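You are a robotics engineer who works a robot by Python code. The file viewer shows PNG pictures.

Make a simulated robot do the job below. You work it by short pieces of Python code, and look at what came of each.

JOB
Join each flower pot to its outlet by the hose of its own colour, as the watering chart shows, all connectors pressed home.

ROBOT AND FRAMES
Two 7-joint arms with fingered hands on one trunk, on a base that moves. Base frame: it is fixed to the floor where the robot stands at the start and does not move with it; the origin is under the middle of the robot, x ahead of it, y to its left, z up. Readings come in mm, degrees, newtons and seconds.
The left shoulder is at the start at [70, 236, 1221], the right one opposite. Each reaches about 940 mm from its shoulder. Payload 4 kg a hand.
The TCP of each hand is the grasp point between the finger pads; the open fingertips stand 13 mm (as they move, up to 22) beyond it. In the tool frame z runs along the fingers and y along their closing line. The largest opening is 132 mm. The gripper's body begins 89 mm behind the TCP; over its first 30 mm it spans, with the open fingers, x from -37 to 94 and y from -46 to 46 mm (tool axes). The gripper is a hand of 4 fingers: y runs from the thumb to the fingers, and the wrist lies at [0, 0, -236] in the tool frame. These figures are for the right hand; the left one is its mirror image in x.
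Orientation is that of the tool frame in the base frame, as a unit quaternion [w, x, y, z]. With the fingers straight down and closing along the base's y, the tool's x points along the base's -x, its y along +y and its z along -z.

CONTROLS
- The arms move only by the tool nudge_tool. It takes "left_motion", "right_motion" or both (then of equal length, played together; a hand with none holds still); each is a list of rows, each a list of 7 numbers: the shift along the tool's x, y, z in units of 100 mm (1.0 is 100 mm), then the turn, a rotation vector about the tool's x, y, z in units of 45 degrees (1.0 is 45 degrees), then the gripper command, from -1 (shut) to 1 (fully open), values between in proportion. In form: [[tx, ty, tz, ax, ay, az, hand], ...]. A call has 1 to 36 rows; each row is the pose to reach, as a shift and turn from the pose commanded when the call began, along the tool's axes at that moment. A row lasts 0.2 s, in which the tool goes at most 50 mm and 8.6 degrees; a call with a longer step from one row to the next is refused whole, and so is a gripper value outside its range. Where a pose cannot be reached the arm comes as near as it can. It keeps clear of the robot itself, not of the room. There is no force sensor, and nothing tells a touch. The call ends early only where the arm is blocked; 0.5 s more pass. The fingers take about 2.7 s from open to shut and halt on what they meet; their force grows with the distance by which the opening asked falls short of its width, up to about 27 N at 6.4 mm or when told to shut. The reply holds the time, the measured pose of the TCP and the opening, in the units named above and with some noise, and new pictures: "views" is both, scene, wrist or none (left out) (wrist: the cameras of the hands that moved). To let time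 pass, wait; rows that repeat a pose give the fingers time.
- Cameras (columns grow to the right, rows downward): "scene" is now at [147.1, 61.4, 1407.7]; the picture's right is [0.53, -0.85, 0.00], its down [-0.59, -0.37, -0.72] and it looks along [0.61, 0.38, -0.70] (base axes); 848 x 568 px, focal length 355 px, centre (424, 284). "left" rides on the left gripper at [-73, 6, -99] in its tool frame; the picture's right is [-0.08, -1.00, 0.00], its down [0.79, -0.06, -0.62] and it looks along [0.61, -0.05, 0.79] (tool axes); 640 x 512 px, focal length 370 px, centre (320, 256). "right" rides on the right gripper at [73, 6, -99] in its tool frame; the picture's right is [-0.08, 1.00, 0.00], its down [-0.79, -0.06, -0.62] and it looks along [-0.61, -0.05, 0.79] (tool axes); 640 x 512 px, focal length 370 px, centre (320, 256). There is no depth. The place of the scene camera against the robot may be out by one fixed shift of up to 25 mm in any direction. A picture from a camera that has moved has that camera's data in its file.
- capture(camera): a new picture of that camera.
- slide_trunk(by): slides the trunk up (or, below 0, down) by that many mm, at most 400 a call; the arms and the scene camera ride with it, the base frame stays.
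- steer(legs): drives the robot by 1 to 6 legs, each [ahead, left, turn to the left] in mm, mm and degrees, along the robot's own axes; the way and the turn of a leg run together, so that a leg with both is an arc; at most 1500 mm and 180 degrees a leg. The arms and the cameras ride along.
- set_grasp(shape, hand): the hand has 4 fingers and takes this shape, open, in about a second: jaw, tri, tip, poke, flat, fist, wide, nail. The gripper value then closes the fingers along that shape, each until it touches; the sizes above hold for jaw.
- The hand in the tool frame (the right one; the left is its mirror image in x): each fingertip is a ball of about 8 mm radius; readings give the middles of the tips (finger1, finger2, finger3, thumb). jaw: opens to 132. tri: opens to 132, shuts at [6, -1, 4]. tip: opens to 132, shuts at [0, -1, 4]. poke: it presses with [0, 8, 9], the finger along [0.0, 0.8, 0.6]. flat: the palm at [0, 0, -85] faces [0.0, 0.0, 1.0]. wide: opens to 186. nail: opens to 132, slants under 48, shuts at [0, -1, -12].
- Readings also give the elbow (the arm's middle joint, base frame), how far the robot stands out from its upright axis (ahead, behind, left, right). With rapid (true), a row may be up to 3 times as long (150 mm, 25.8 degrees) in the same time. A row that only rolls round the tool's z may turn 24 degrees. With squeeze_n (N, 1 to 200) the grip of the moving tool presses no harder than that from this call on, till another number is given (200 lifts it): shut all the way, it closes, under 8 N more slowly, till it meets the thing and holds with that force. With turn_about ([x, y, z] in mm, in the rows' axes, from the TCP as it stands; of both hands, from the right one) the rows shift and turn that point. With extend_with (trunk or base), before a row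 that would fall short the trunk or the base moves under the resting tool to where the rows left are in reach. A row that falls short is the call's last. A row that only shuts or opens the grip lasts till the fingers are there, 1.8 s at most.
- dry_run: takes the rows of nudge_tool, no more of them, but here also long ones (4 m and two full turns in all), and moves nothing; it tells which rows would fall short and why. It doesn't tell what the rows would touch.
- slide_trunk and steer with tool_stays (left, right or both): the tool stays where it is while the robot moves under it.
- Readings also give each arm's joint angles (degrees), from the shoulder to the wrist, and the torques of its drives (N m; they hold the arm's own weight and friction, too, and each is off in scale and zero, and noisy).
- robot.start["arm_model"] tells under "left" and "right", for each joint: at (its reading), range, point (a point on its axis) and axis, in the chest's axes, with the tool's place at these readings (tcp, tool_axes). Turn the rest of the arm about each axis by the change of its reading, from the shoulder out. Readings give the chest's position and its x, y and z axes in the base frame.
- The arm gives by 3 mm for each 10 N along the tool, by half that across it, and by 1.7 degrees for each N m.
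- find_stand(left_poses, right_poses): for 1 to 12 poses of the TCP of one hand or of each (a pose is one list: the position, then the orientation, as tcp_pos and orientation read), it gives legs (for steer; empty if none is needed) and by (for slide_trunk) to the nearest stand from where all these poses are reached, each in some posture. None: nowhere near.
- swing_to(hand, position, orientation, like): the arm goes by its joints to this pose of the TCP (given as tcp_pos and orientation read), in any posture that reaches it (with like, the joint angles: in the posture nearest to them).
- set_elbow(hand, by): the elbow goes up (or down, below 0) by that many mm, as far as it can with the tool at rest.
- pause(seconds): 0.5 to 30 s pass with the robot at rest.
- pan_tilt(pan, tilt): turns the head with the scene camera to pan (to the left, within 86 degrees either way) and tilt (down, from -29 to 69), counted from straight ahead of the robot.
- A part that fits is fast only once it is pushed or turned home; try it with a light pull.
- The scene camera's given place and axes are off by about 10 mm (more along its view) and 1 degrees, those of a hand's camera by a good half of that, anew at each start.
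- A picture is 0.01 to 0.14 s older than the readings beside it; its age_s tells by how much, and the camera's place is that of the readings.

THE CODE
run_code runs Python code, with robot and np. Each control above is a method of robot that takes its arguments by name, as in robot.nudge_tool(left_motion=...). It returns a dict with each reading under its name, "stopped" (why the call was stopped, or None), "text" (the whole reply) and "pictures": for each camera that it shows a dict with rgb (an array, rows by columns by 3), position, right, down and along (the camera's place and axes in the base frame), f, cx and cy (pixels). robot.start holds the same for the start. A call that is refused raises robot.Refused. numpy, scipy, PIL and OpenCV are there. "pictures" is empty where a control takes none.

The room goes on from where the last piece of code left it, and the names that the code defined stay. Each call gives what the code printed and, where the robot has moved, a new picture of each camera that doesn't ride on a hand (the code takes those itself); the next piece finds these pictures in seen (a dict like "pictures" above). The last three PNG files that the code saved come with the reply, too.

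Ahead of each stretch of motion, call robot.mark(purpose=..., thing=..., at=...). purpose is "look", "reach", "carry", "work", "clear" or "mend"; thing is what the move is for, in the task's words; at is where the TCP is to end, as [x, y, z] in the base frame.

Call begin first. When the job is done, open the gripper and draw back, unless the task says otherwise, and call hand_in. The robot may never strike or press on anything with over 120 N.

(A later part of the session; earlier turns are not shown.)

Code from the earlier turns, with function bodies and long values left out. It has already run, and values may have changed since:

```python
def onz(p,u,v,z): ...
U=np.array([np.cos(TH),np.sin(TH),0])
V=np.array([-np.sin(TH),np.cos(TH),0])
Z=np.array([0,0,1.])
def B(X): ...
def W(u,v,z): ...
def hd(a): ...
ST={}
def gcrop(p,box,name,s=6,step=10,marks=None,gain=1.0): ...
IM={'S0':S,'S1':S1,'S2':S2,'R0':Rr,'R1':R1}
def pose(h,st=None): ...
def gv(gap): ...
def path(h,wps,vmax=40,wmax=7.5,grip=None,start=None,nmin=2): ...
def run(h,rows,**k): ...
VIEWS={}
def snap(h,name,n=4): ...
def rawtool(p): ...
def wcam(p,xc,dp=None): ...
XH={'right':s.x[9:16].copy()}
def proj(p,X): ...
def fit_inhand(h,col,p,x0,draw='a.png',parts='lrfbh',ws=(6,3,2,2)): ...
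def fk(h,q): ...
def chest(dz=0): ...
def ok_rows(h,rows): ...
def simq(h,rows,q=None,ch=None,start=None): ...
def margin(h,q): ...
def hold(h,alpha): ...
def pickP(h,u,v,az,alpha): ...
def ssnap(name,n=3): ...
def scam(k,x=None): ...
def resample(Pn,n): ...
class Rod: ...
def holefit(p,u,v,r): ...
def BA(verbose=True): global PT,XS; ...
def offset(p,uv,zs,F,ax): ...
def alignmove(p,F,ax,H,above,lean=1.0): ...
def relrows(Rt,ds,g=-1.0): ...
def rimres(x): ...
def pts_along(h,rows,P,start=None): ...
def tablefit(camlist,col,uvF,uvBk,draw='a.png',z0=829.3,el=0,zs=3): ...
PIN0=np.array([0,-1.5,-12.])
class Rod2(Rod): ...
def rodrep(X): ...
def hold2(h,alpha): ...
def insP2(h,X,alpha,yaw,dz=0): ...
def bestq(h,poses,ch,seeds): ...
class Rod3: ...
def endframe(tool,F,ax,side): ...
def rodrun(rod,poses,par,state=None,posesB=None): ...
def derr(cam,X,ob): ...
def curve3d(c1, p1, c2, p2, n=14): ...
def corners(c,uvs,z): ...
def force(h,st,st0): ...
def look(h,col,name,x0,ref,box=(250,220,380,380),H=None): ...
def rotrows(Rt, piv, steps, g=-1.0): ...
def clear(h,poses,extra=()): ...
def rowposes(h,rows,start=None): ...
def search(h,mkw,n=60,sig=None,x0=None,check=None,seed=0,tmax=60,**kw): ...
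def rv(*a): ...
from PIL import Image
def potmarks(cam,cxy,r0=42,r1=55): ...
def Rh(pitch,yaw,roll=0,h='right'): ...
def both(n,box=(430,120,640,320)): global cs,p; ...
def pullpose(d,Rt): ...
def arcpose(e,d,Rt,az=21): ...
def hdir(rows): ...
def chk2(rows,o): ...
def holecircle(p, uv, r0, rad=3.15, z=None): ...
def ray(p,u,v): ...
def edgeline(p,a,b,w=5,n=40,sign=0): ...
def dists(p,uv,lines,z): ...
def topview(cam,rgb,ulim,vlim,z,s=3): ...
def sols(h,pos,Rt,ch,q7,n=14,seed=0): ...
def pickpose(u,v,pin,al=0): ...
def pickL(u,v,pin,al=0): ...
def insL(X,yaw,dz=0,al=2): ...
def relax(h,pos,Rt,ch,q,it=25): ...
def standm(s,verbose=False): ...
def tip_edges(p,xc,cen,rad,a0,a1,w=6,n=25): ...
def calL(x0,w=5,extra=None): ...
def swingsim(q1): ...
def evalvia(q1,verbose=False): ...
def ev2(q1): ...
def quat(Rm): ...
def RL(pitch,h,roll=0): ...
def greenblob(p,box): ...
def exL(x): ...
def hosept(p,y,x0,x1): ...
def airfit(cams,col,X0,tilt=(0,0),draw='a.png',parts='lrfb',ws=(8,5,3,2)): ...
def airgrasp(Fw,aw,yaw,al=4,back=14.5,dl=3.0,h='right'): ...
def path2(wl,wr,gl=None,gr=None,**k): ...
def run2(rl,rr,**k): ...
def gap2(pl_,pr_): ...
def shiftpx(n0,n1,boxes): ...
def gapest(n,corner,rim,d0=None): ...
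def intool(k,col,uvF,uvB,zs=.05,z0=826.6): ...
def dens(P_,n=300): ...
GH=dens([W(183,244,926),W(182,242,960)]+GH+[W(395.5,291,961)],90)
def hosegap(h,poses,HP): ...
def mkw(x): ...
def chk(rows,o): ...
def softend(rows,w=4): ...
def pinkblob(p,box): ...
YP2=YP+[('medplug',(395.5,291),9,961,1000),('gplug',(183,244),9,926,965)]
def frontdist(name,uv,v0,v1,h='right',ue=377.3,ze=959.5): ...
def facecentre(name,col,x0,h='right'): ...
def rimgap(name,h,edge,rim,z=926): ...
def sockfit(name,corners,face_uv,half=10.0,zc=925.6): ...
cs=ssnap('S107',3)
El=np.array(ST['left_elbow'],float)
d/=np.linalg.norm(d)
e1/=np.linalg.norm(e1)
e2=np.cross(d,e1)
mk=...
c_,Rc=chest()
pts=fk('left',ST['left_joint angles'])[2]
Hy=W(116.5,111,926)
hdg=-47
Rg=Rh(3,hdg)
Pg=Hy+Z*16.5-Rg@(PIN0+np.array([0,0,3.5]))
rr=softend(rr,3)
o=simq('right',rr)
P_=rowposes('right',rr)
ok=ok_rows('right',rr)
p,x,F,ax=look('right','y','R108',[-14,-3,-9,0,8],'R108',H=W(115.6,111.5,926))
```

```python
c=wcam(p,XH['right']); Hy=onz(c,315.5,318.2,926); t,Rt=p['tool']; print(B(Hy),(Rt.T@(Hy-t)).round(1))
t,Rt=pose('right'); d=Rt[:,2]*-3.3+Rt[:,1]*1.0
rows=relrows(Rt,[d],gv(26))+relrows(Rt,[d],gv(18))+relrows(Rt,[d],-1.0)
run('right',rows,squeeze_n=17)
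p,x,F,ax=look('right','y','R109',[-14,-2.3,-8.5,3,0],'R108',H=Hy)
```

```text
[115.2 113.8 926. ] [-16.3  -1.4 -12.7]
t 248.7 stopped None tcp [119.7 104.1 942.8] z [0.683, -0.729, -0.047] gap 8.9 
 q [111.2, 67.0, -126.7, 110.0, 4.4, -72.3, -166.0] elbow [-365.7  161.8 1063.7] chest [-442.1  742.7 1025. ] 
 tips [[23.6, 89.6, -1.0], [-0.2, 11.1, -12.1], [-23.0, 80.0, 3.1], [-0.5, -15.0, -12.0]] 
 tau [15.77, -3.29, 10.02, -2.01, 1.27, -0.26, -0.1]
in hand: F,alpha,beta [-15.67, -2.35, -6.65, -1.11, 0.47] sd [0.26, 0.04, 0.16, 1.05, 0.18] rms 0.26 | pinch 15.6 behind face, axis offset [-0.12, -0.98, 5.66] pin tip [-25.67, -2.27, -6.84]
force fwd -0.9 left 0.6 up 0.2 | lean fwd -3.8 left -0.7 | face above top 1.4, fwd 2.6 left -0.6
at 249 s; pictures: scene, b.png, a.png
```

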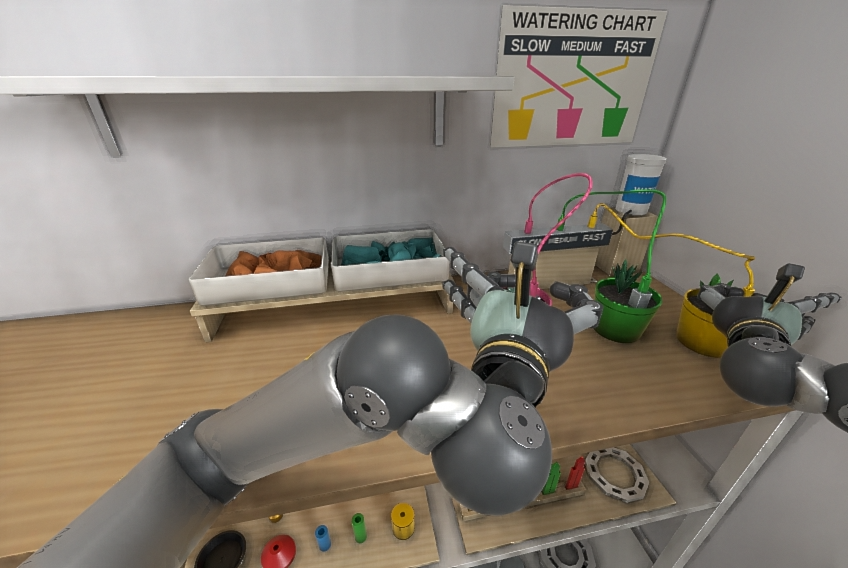

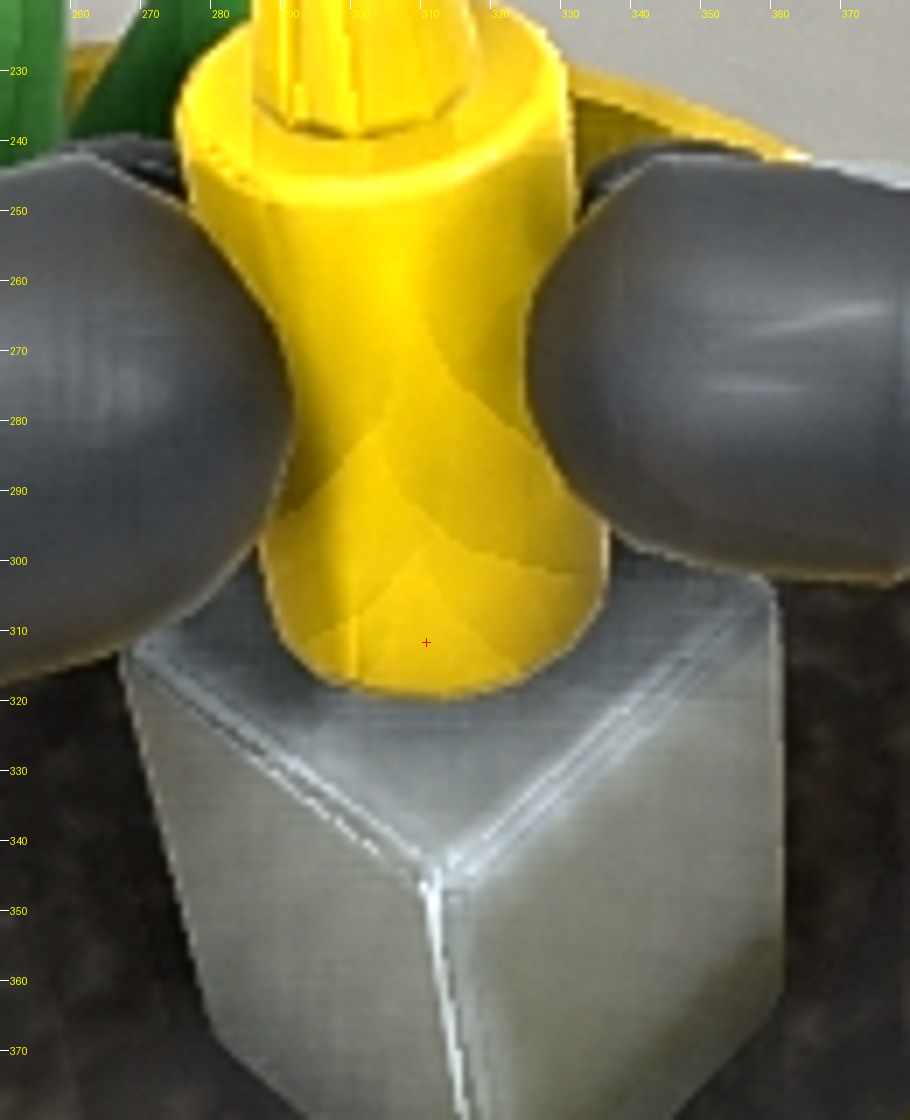

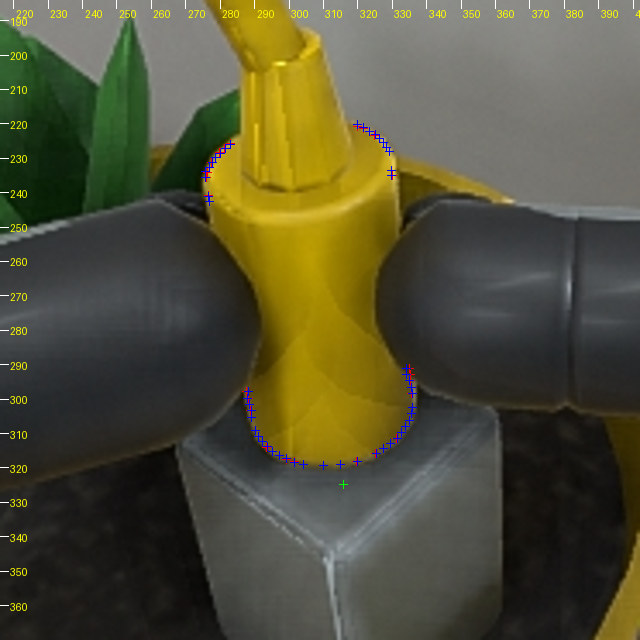

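```python
t,Rt=pose('right')
robot.mark(purpose='work',thing='yellow hose connector pressed home in the yellow pot socket',at=[float(v) for v in t-Z*3])
run('right',relrows(Rt,[-Z*2.5,-Z*6,-Z*9,-Z*10.5]))
p,x,F,ax=look('right','y','R110',x,'R108',H=Hy)
im=Image.new('RGB',(1400,700)); im.paste(gcrop(p,(265,280,365,380),None,7,gain=1.3),(0,0)); im.paste(gcrop(VIEWS['R30'],(265,280,365,380),None,7,gain=1.3),(700,0)); im.save('c.png')
```

```text
t 249.9 stopped None tcp [119.6 103.3 938.9] z [0.683, -0.729, -0.043] gap 9.0 
 q [111.7, 66.2, -129.1, 109.4, 7.2, -72.2, -166.3] elbow [-364.9  163.1 1065. ] chest [-443.5  744.5 1024.8] 
 tips [[23.6, 89.6, -1.0], [-0.2, 11.1, -12.1], [-23.0, 77.2, 4.2], [-0.8, -15.6, -12.1]] 
 tau [7.69, -2.14, 3.21, -1.65, -0.53, 0.51, -0.14]
in hand: F,alpha,beta [-12.88, -2.47, -7.19, 0.31, 0.4] sd [0.3, 0.05, 0.19, 1.21, 0.19] rms 0.35 | pinch 12.9 behind face, axis offset [0.02, -1.06, 4.74] pin tip [-22.88, -2.4, -7.13]
force fwd -4.1 left 0.4 up 13.3 | lean fwd -2.1 left -0.2 | face above top 0.3, fwd 2.2 left -1.0
at 250 s; pictures: scene, b.png, a.png, c.png
```

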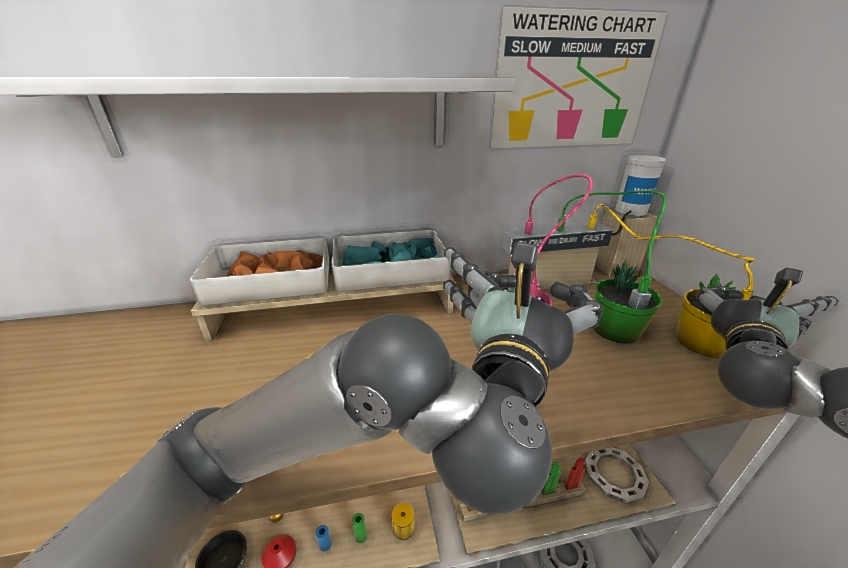

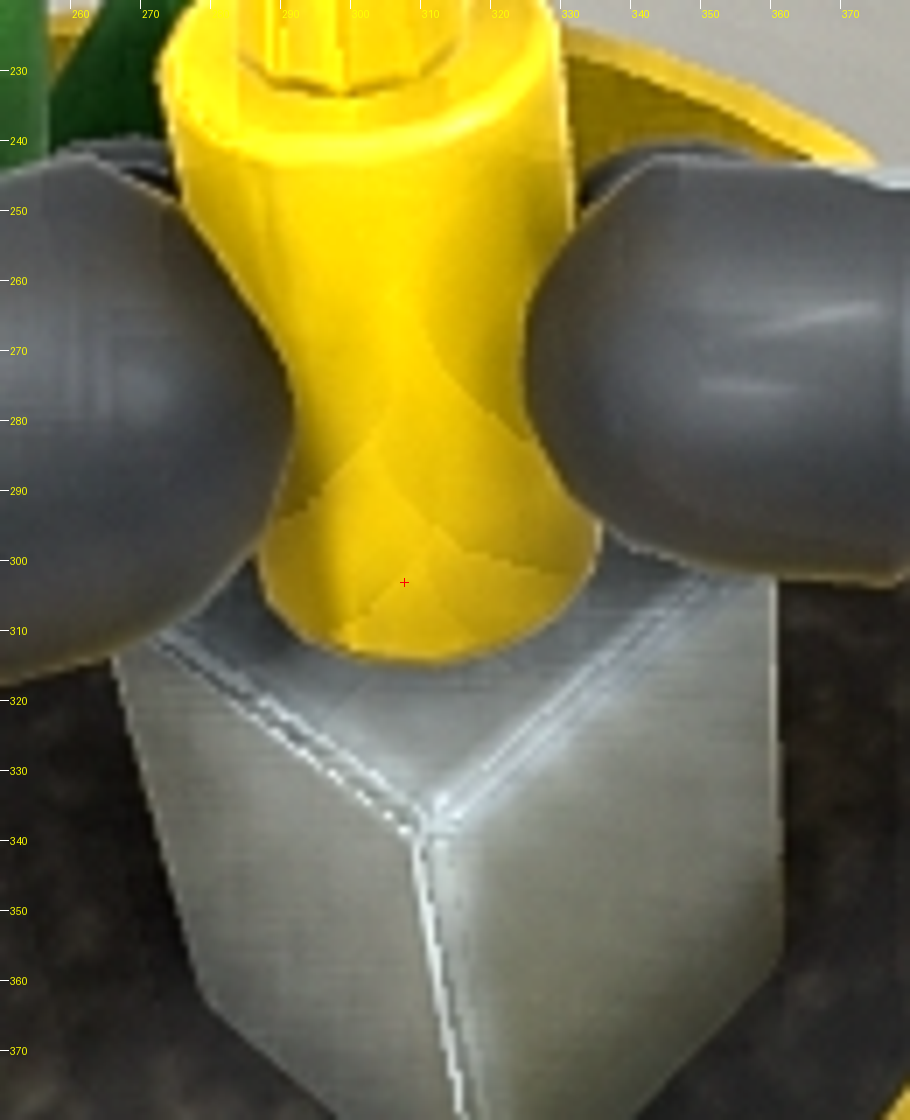

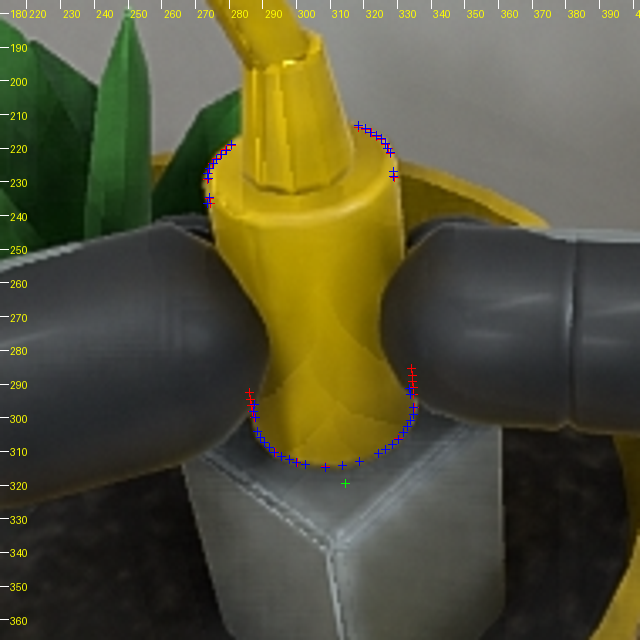

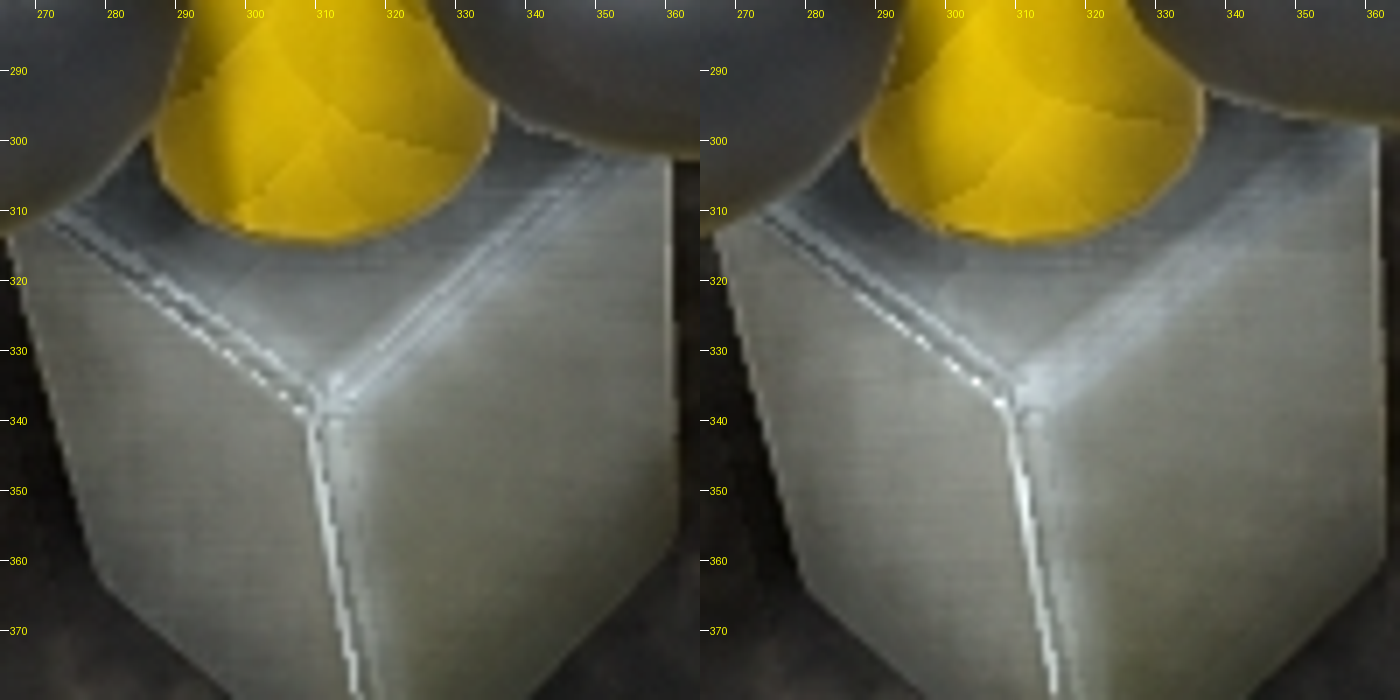

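```python
for k in ['R24','R25','R30']:
    v=VIEWS[k]
    if 'tool' not in v: v['tool']=rawtool(v)
im=Image.new('RGB',(1400,700)); im.paste(gcrop(VIEWS['R25'],(265,300,365,400),None,7,gain=1.3),(0,0)); im.paste(gcrop(VIEWS['R24'],(265,340,365,440),None,7,gain=1.3),(700,0)); im.save('a.png')
print(force('right',VIEWS['R30']['st'],VIEWS['R25']['st']))
fit_inhand('right','y',VIEWS['R30'],[-13,-2,-7,0,0],draw=None,ws=(8,5,3,2))
```

```text
[-1.7  0.2 12.3]
in hand: F,alpha,beta [-12.96, -2.1, -7.13, 0.1, 0.03] sd [0.32, 0.05, 0.2, 1.3, 0.21] rms 0.32 | pinch 13.0 behind face, axis offset [0.01, -0.6, 4.84] pin tip [-22.96, -2.09, -7.12]
at 250 s; pictures: a.png
```

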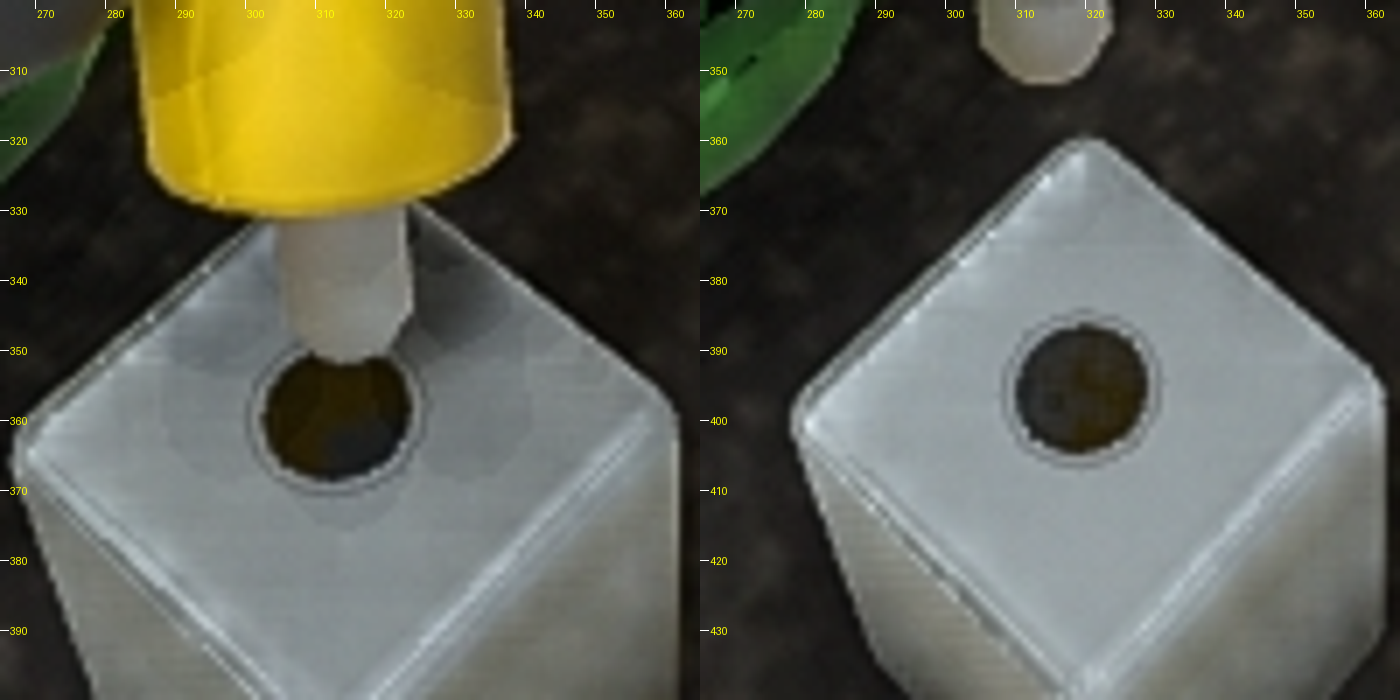

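```python
def gapestR(n,corner,rim):
    q_=VIEWS[n]; c=wcam(q_,XH['right']); t,Rt=q_['tool']; f=Rt[:,2]*[1,1,0]; f/=np.linalg.norm(f)
    A=onz(c,*corner,925.6); Bq=onz(c,*rim,926); d=(Bq-A)@f; ry=Bq-c['position']; return d,np.degrees(np.arctan2(-ry[2],np.linalg.norm(ry[:2])))
d0,el=gapestR('R24',(319.3,439.8),(319.3,395.5)); print(d0,el)
for n,co,ri in [('R30',(311.3,337),(310.5,314.3)),('R108',(314.5,357),(308,330.7)),('R109',(313,345.3),(311,319.7)),('R110',(311.3,337.7),(310,314.3))]:
    d,el=gapestR(n,co,ri); print(n,round(d,2),round(el,1),'gap',round((d+7.15-d0)*np.tan(np.radians(el)),2))
gcrop(VIEWS['R24'],(290,410,350,470),'a.png',12,step=5,gain=1.3)
```

```text
14.2684177963033 64.85662807510222
R30 7.88 46.7 gap 0.8
R108 8.61 51.0 gap 1.84
R109 8.9 49.5 gap 2.09
R110 8.01 48.4 gap 1.0
at 250 s; pictures: a.png
```

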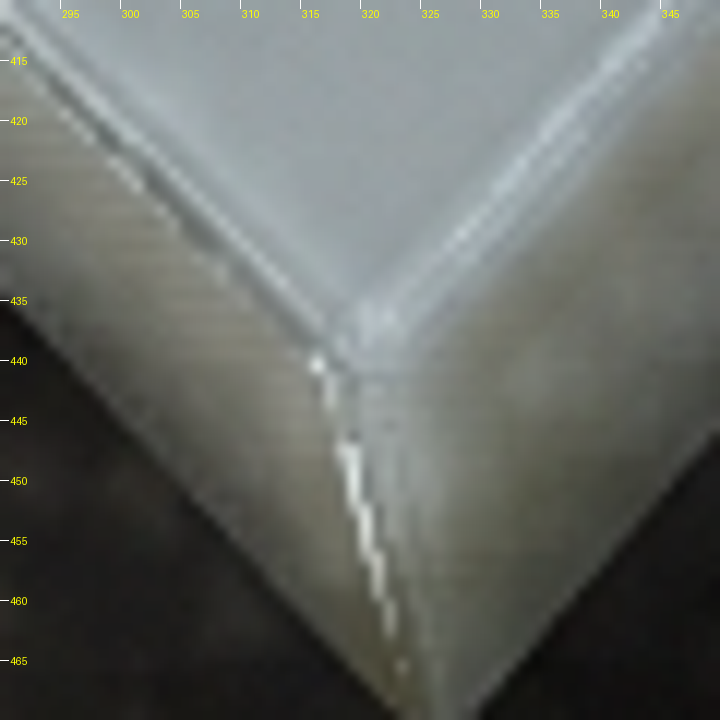

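```python
t,Rt=pose('right'); f=Rt[:,2]*[1,1,0]; f/=np.linalg.norm(f)
run('right',relrows(Rt,[-f*1.0-Z*0.8,-f*2.0-Z*2.2]),squeeze_n=22)
p,x,F,ax=look('right','y','R111',x,'R108',H=Hy)
gcrop(p,(275,285,345,355),'c.png',12,step=5,gain=1.3)
shiftpx('R110','R111',[(295,325,330,355),(292,302,330,320)])
```

```text
t 250.4 stopped None tcp [119.4 103.4 938.8] z [0.682, -0.73, -0.04] gap 8.9 
 q [111.9, 66.2, -129.4, 109.5, 7.6, -72.3, -166.4] elbow [-361.3  163.7 1066.8] chest [-443.4  744.4 1024.8] 
 tips [[23.6, 89.6, -1.0], [-0.2, 11.1, -12.1], [-22.9, 77.4, 4.2], [-0.8, -15.6, -12.1]] 
 tau [6.53, -3.41, 2.56, -0.82, -0.84, 0.55, -0.14]
in hand: F,alpha,beta [-12.97, -2.45, -7.03, 0.53, 0.4] sd [0.31, 0.05, 0.19, 1.22, 0.19] rms 0.34 | pinch 13.0 behind face, axis offset [0.04, -1.05, 4.86] pin tip [-22.96, -2.38, -6.93]
force fwd -1.8 left 0.3 up 14.9 | lean fwd -1.8 left -0.1 | face above top 0.2, fwd 2.2 left -1.1
(295, 325, 330, 355) 0.987 [-0.03999999910593033, -0.7300000190734863]
(292, 302, 330, 320) 0.886 [-0.05999999865889549, -0.27000001072883606]
at 250 s; pictures: scene, b.png, a.png, c.png
```

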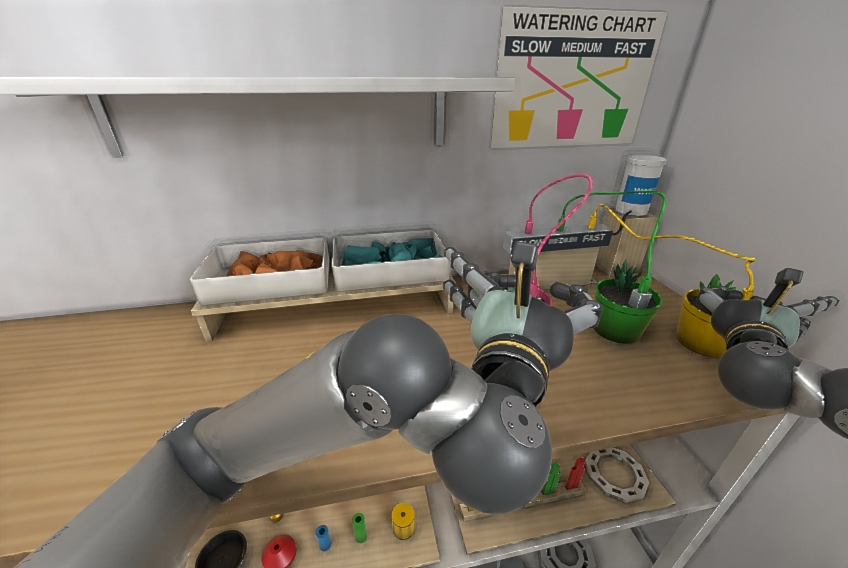

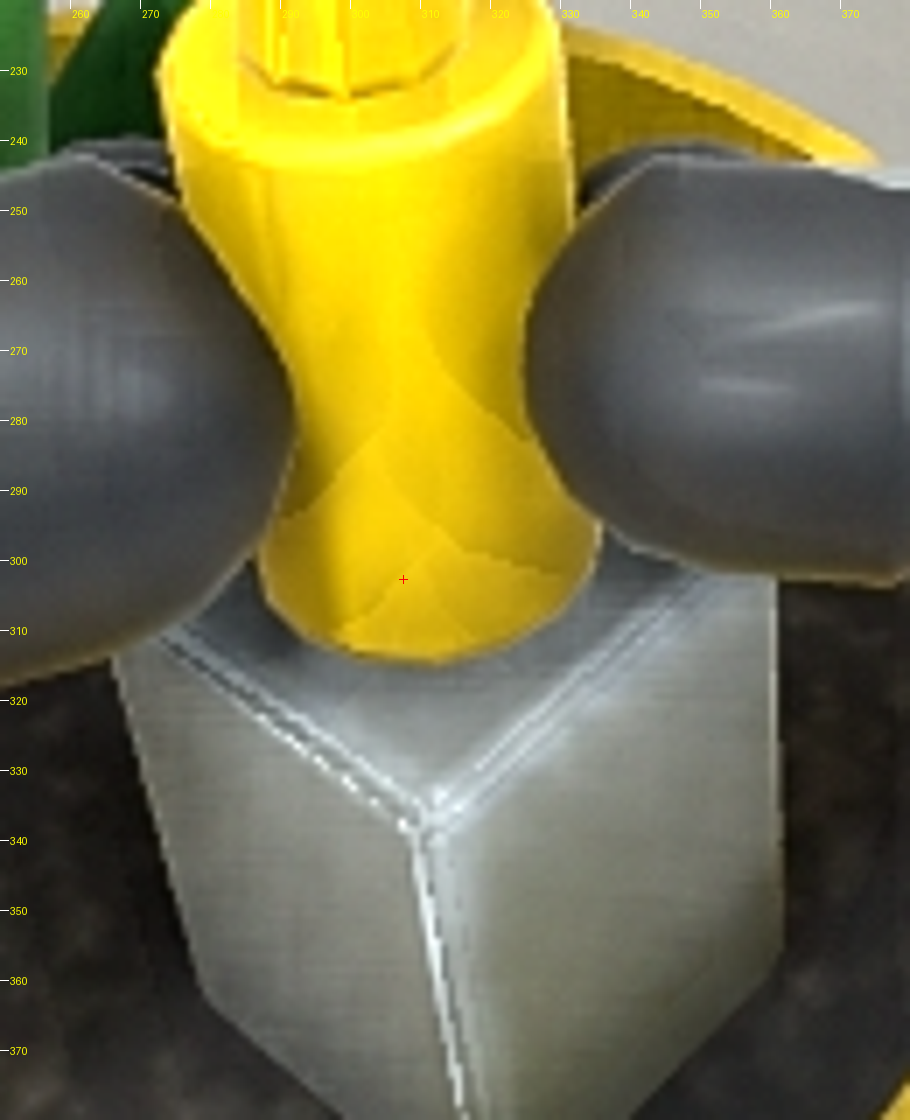

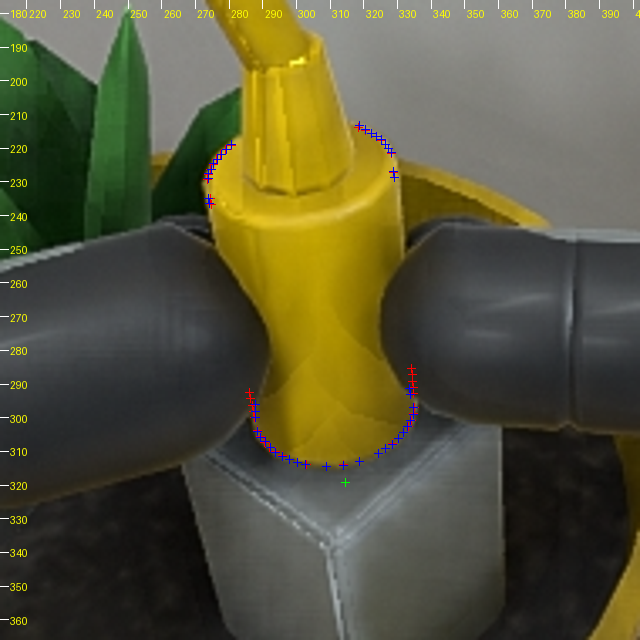

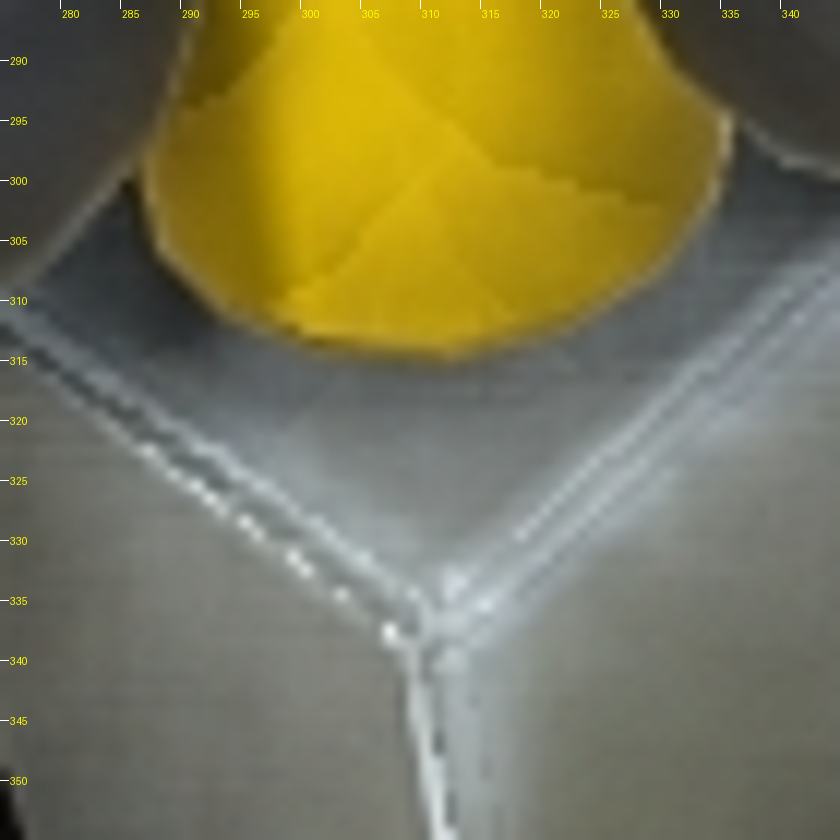

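```python
t,Rt=pose('right')
run('right',relrows(Rt,[Z*3.5,Z*7.2,Z*9.5]),squeeze_n=17)
p,x,F,ax=look('right','y','R112',x,'R108',H=Hy)
gcrop(p,(275,285,345,355),'c.png',12,step=5,gain=1.3)
shiftpx('R111','R112',[(295,325,330,355),(292,302,330,320)])
```

```text
t 251.8 stopped None tcp [119.1 103.3 939.3] z [0.683, -0.729, -0.047] gap 8.3 
 q [111.8, 66.8, -128.3, 110.1, 5.8, -72.3, -166.3] elbow [-366.4  163.9 1065.4] chest [-441.2  743.  1024.6] 
 tips [[23.6, 89.6, -1.0], [0.8, 10.2, -12.4], [-22.9, 77.4, 4.2], [0.2, -15.3, -11.5]] 
 tau [17.13, -3.09, 11.17, -1.83, 1.63, -0.72, -0.14]
in hand: F,alpha,beta [-13.07, -2.63, -6.79, 1.27, 0.44] sd [0.26, 0.05, 0.18, 0.99, 0.18] rms 0.3 | pinch 13.2 behind face, axis offset [0.1, -1.23, 4.92] pin tip [-23.07, -2.55, -6.57]
force fwd 1.9 left 2.0 up -2.7 | lean fwd -1.4 left -0.7 | face above top -0.0, fwd 3.0 left -0.9
(295, 325, 330, 355) 0.983 [0.11999999731779099, 0.07999999821186066]
(292, 302, 330, 320) 0.966 [-0.10999999940395355, -0.10999999940395355]
at 252 s; pictures: scene, b.png, a.png, c.png
```

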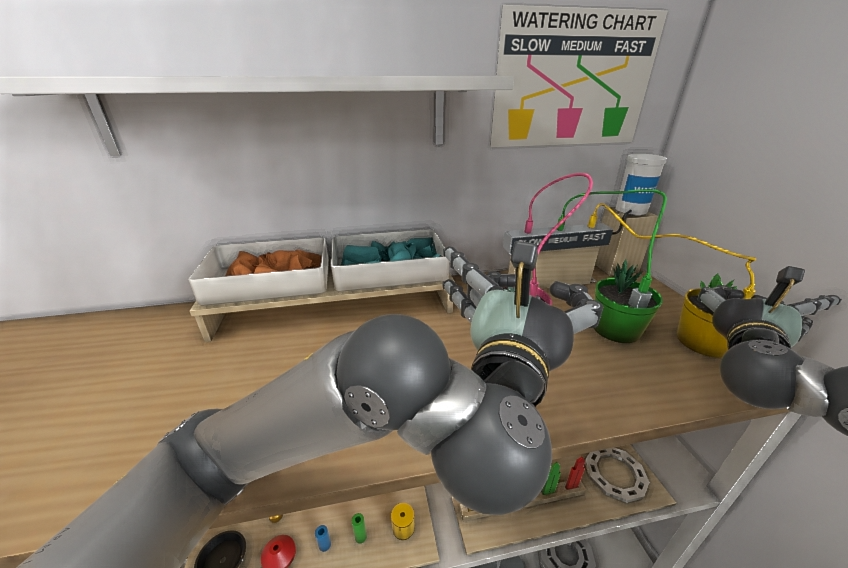

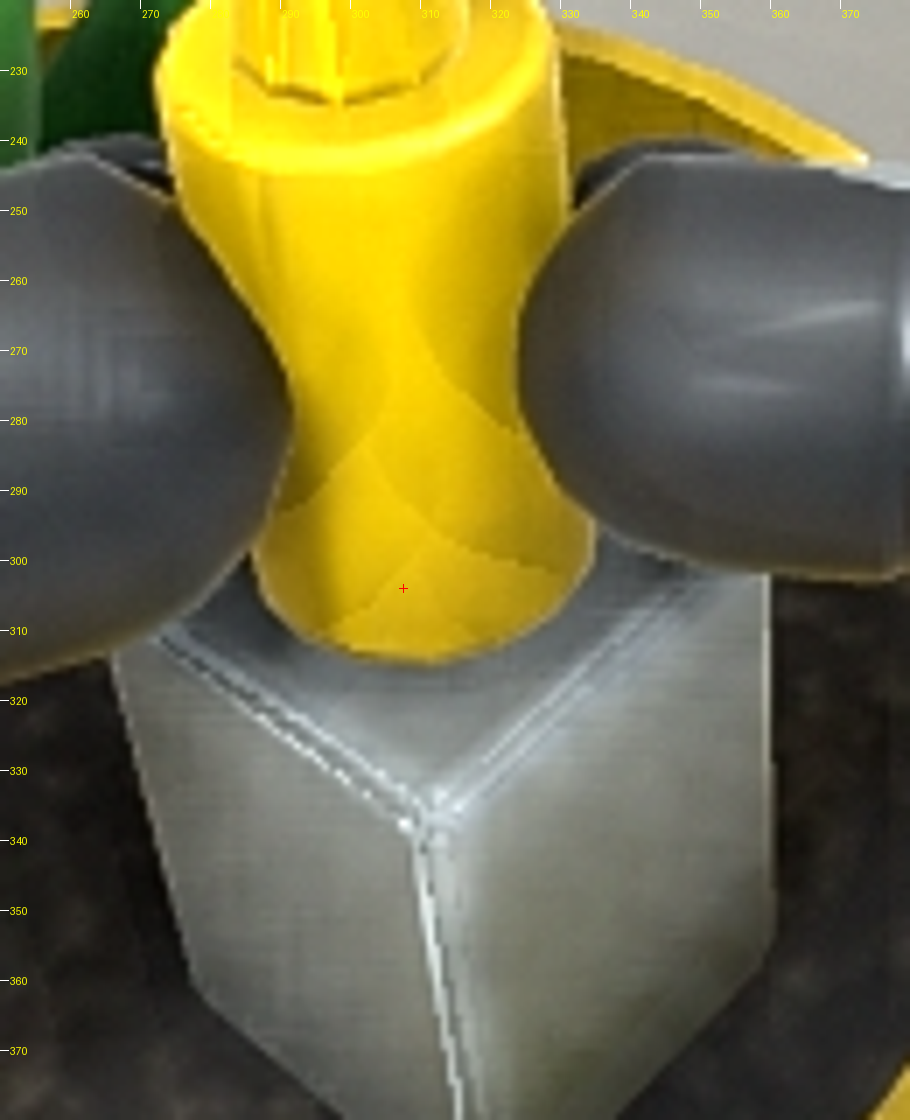

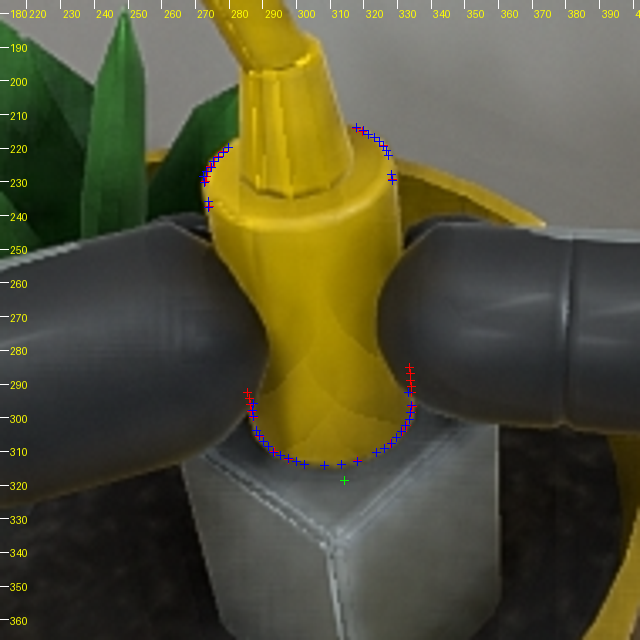

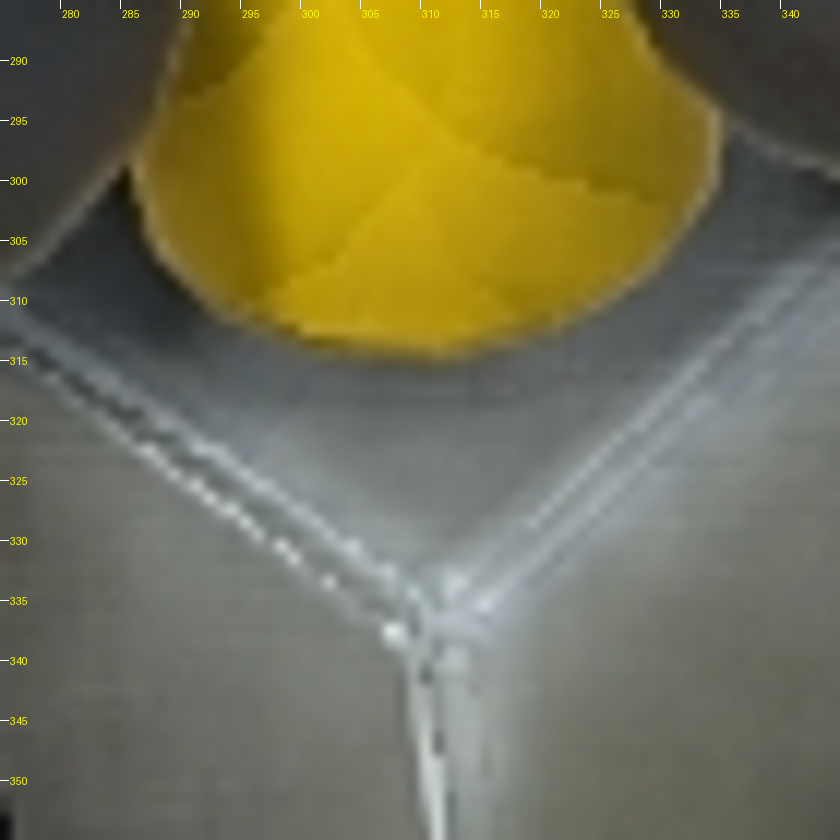

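```python
t,Rt=pose('right')
robot.mark(purpose='clear',thing='yellow hose connector in the yellow pot socket',at=[float(v) for v in W(10,200,1050)])
run('right',relrows(Rt,[-Z*1.6])+relrows(Rt,[-Z*1.6],gv(34)))
p,x,F,ax=look('right','y','R113',x,'R108',H=Hy)
gcrop(p,(275,285,345,355),'c.png',12,step=5,gain=1.3)
shiftpx('R112','R113',[(295,325,330,355),(292,302,330,320)])
```

```text
t 253.7 stopped None tcp [118.9 103.4 938.8] z [0.683, -0.729, -0.047] gap 33.6 
 q [111.8, 66.7, -128.4, 110.0, 6.0, -72.3, -166.4] elbow [-366.3  158.5 1065.1] chest [-441.6  743.1 1024.6] 
 tips [[23.2, 101.1, -11.2], [1.0, 24.6, -11.2], [-22.2, 100.1, -9.1], [-0.1, -27.7, -12.2]] 
 tau [15.26, -4.12, 10.2, -1.58, 1.34, -0.16, -0.08]
in hand: F,alpha,beta [-12.03, -2.91, -6.92, 3.2, 1.27] sd [0.33, 0.04, 0.22, 1.2, 0.23] rms 0.25 | pinch 12.3 behind face, axis offset [0.21, -1.68, 4.4] pin tip [-22.01, -2.69, -6.36]
force fwd 0.1 left 0.1 up 0.0 | lean fwd 0.5 left -1.5 | face above top 0.5, fwd 2.7 left -0.8
(295, 325, 330, 355) 0.932 [-2.059999942779541, -2.940000057220459]
Traceback (most recent call last):
  File "code248", line 6, in <module>
    shiftpx('R112','R113',[(295,325,330,355),(292,302,330,320)])
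    ~~~~~~~^^^^^^^^^^^^^^^^^^^^^^^^^^^^^^^^^^^^^^^^^^^^^^^^^^^^^
  File "code178", line 5, in shiftpx
    Wm=np.eye(2,3,dtype=np.float32); cc,Wm=cv2.findTransformECC(A_,B_,Wm,cv2.MOTION_TRANSLATION); print(box,round(cc,3),np.round(Wm[:,2],2).tolist())
                                           ~~~~~~~~~~~~~~~~~~~~^^^^^^^^^^^^^^^^^^^^^^^^^^^^^^^^^
cv2.error: OpenCV(4.12.0) /io/opencv/modules/video/src/ecc.cpp:589: error: (-7:Iterations do not converge) The algorithm stopped before its convergence. The correlation is going to be minimized. Images may be uncorrelated or non-overlapped in function 'findTransformECC'
at 254 s; pictures: scene, b.png, a.png, c.png
```

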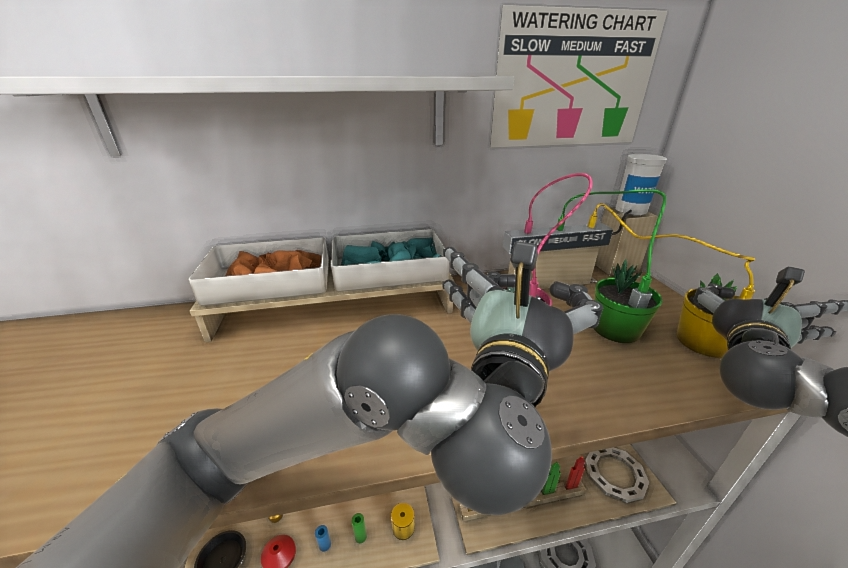

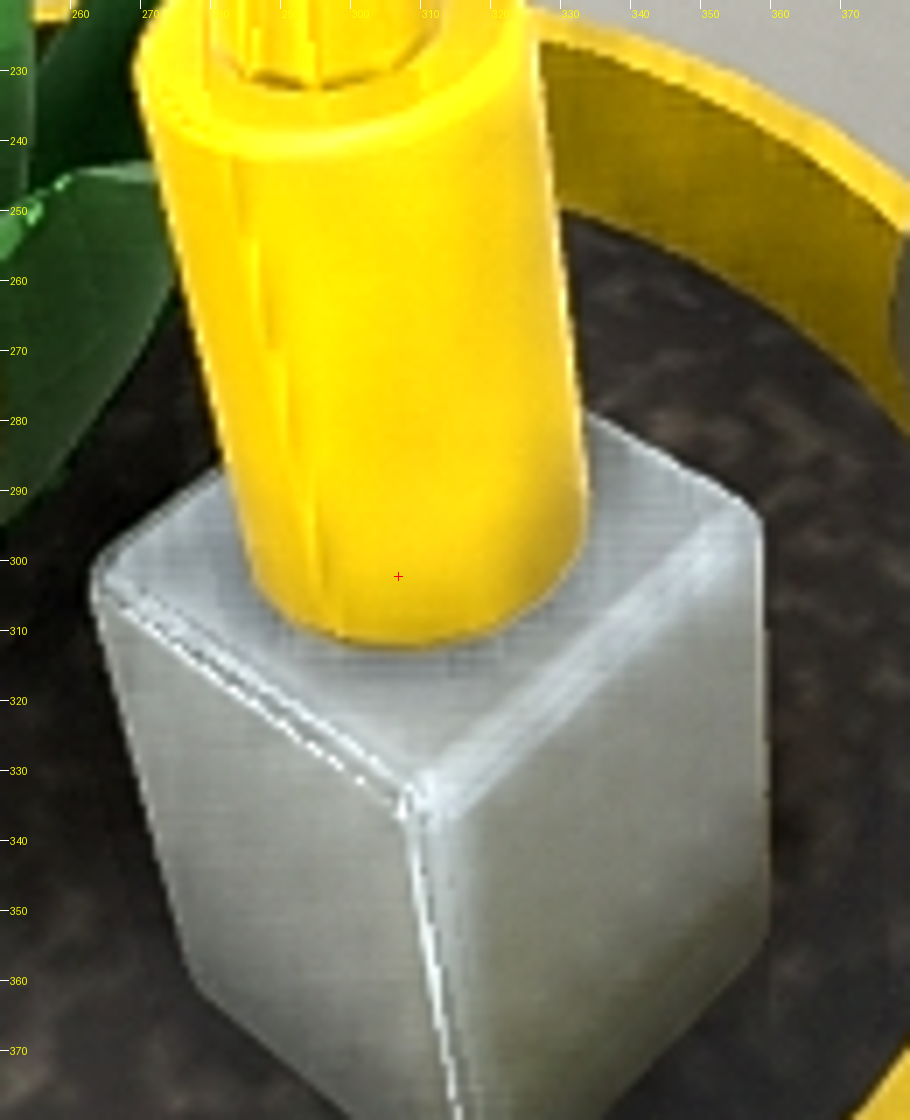

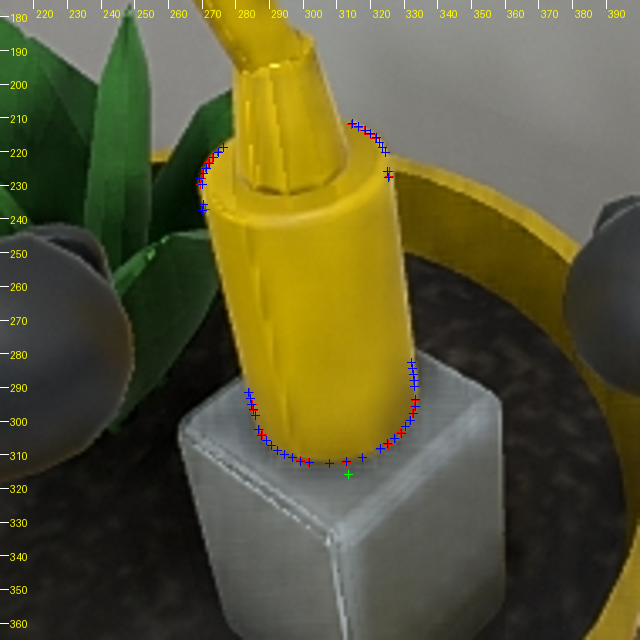

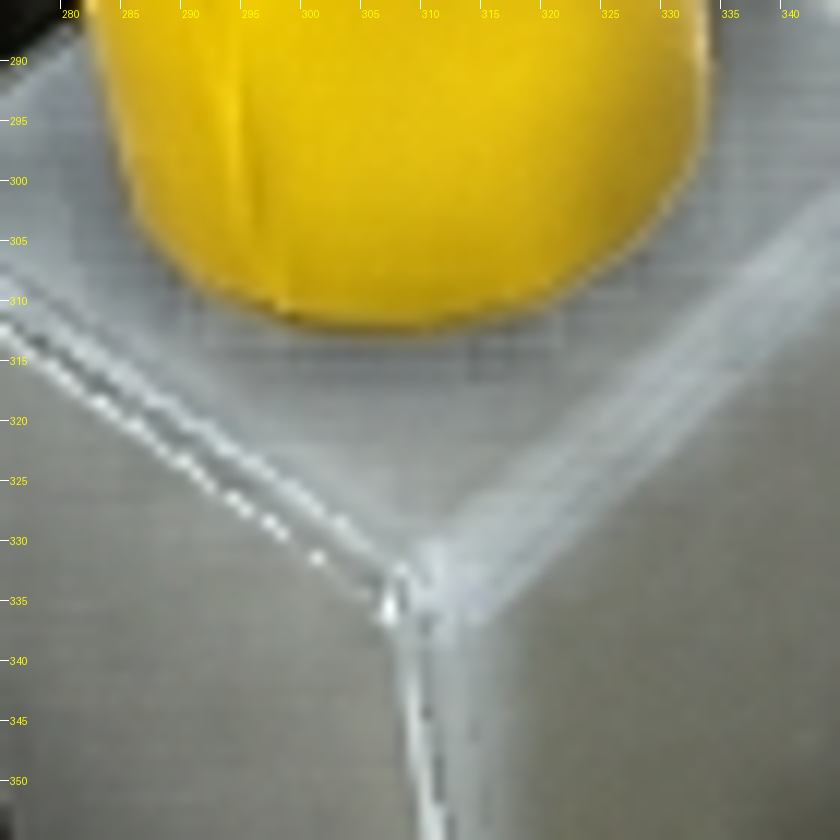

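```python
t,Rt=p['tool']; c=wcam(p,XH['right']); fu=proj(c,t+Rt@F)
J,r=sockfit('R113',{(1,1):(265.5,302.5),(-1,1):(310.3,334.7),(-1,-1):(356,294.5)},fu,half=10.0); f=Rt[:,2]*[1,1,0]; f/=np.linalg.norm(f); l=np.cross(Z,f)
Jl=J@np.array([l@U,l@V,0]); print('left, up (if centred fore-aft):',np.linalg.solve(np.column_stack([Jl,J[:,2]]),r).round(2))
q_=VIEWS['L106']; x_,F_,a_=fit_inhand('left','p',q_,[14,-2,-8,0,0],draw=None,ws=(8,5,3,2)); t_,R_=q_['tool']; fu=proj(wcam(q_,XH['left']),t_+R_@F_)
J,r=sockfit('L106',{(1,1):(270.5,300),(-1,1):(311,333),(-1,-1):(353,301.5)},fu,half=10.0); f_=R_[:,2]*[1,1,0]; f_/=np.linalg.norm(f_); l_=np.cross(Z,f_)
print('pink control:',np.linalg.solve(np.column_stack([J@np.array([l_@U,l_@V,0]),J[:,2]]),r).round(2))
t,Rt=pose('right'); best=None
for pk in [(10,200,1050),(20,190,1060),(30,170,1060)]:
  for pit,hdg in [(8,-35),(12,-30),(12,-40),(16,-30)]:
    wr=[(t-f*45+Z*18,Rt),(W(*pk),Rh(pit,hdg))]; rr_=path('right',wr); o=simq('right',rr_); m=min(margin('right',a[0]) for a in o[1:])
    if best is None or m>best[0]: best=(m,pk,pit,hdg,rr_,o[-1][0].round(),[B(a[2]).round().tolist() for a in o][-1])
print(best[:4],best[5:]); rr=best[4]; P_=rowposes('right',rr); print(ok_rows('right',rr),clear('right',P_[1:],YP2[1:]),min(gap2([pose('left')]*len(P_),P_)),min(hosegap('right',P_,GH)))
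```

```text
R113 socket [117.4 110.5 923.9  -0.2] rms 0.73 offset px [-0.6 -2.9]
left, up (if centred fore-aft): [0.1 1.3]
in hand: F,alpha,beta [14.05, -2.46, -8.85, -0.08, -0.02] sd [0.41, 0.05, 0.27, 1.34, 0.2] rms 0.31 | pinch 14.0 behind face, axis offset [0.0, -0.95, 3.16] pin tip [24.05, -2.46, -8.87]
L106 socket [205.6 440.4 923.6  13.1] rms 1.02 offset px [ 0.8 -1.6]
pink control: [-0.2  0.8]
(np.float64(13.712380410241224), (30, 170, 1060), 12, -30) (array([ 110.,   83.,  -82.,  129.,  -63.,  -45., -136.]), [-460.0, 149.0, 1052.0])
(True, 'every row is in reach') {} 145 56
at 254 s; pictures: scene
```

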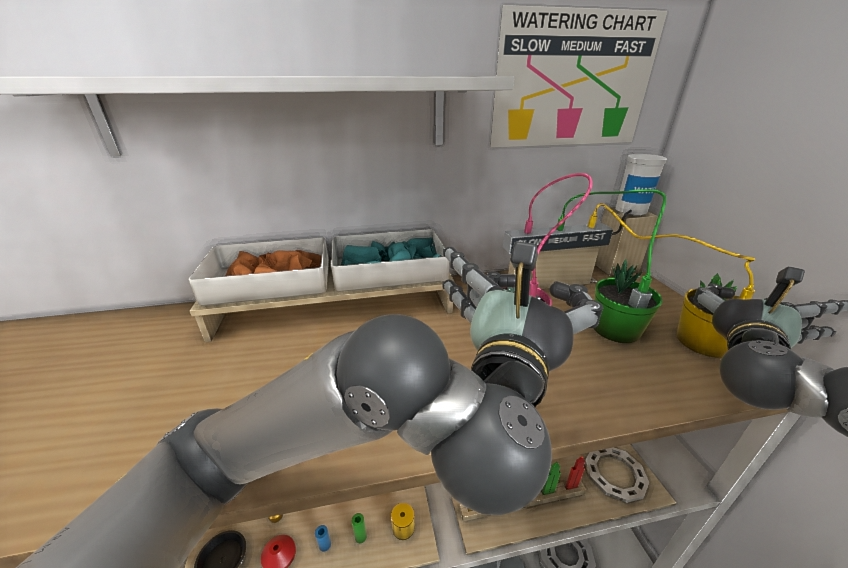

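```python
C24,_,_=holecircle(VIEWS['R24'],(319.3,395.5),9,rad=3.25,z=926); uv24=proj(wcam(VIEWS['R24'],XH['right']),C24)
print('hole R24',dists(VIEWS['R24'],uv24,[((284,393),(312,365)),((327,364),(356,390))],926))
t,Rt=p['tool']; c=wcam(p,XH['right']); fu=proj(c,t+Rt@F); print(fu)
print('face R113',dists(p,fu,[((268,296),(279,288)),((337,280.5),(352,288.5))],926))
q_=VIEWS['R108']; x_,F_,a_=fit_inhand('right','y',q_,[-14,-2.5,-11.8,2,7],draw=None,ws=(8,5,3,2)); t_,R_=q_['tool']; fu_=proj(wcam(q_,XH['right']),t_+R_@F_)
print('face R108',dists(q_,fu_,[((270,316.5),(280,309.5)),((338,296.5),(358,309.5))],926))
```

```text
n 48 rms 0.059 radius at z 3.284 [115.9 110.4 926. ] | free depth [115.4 110.8 927.3]
hole R24 [(-10.18, [1.0, -0.0], 0.13), (10.35, [-0.01, 1.0], 0.02)]
[309.5 294.3]
face R113 [(-9.25, [1.0, -0.01], 0.03), (9.75, [0.01, 1.0], 0.03)]
in hand: F,alpha,beta [-14.11, -2.5, -11.81, 2.04, 6.99] sd [0.36, 0.04, 0.22, 1.25, 0.4] rms 0.41 | pinch 13.9 behind face, axis offset [-0.34, -2.69, -0.3] pin tip [-24.03, -1.29, -11.46]
face R108 [(-7.83, [1.0, -0.05], 0.04), (9.57, [0.02, 1.0], 0.02)]
at 254 s; pictures: none, as the robot has not moved
```

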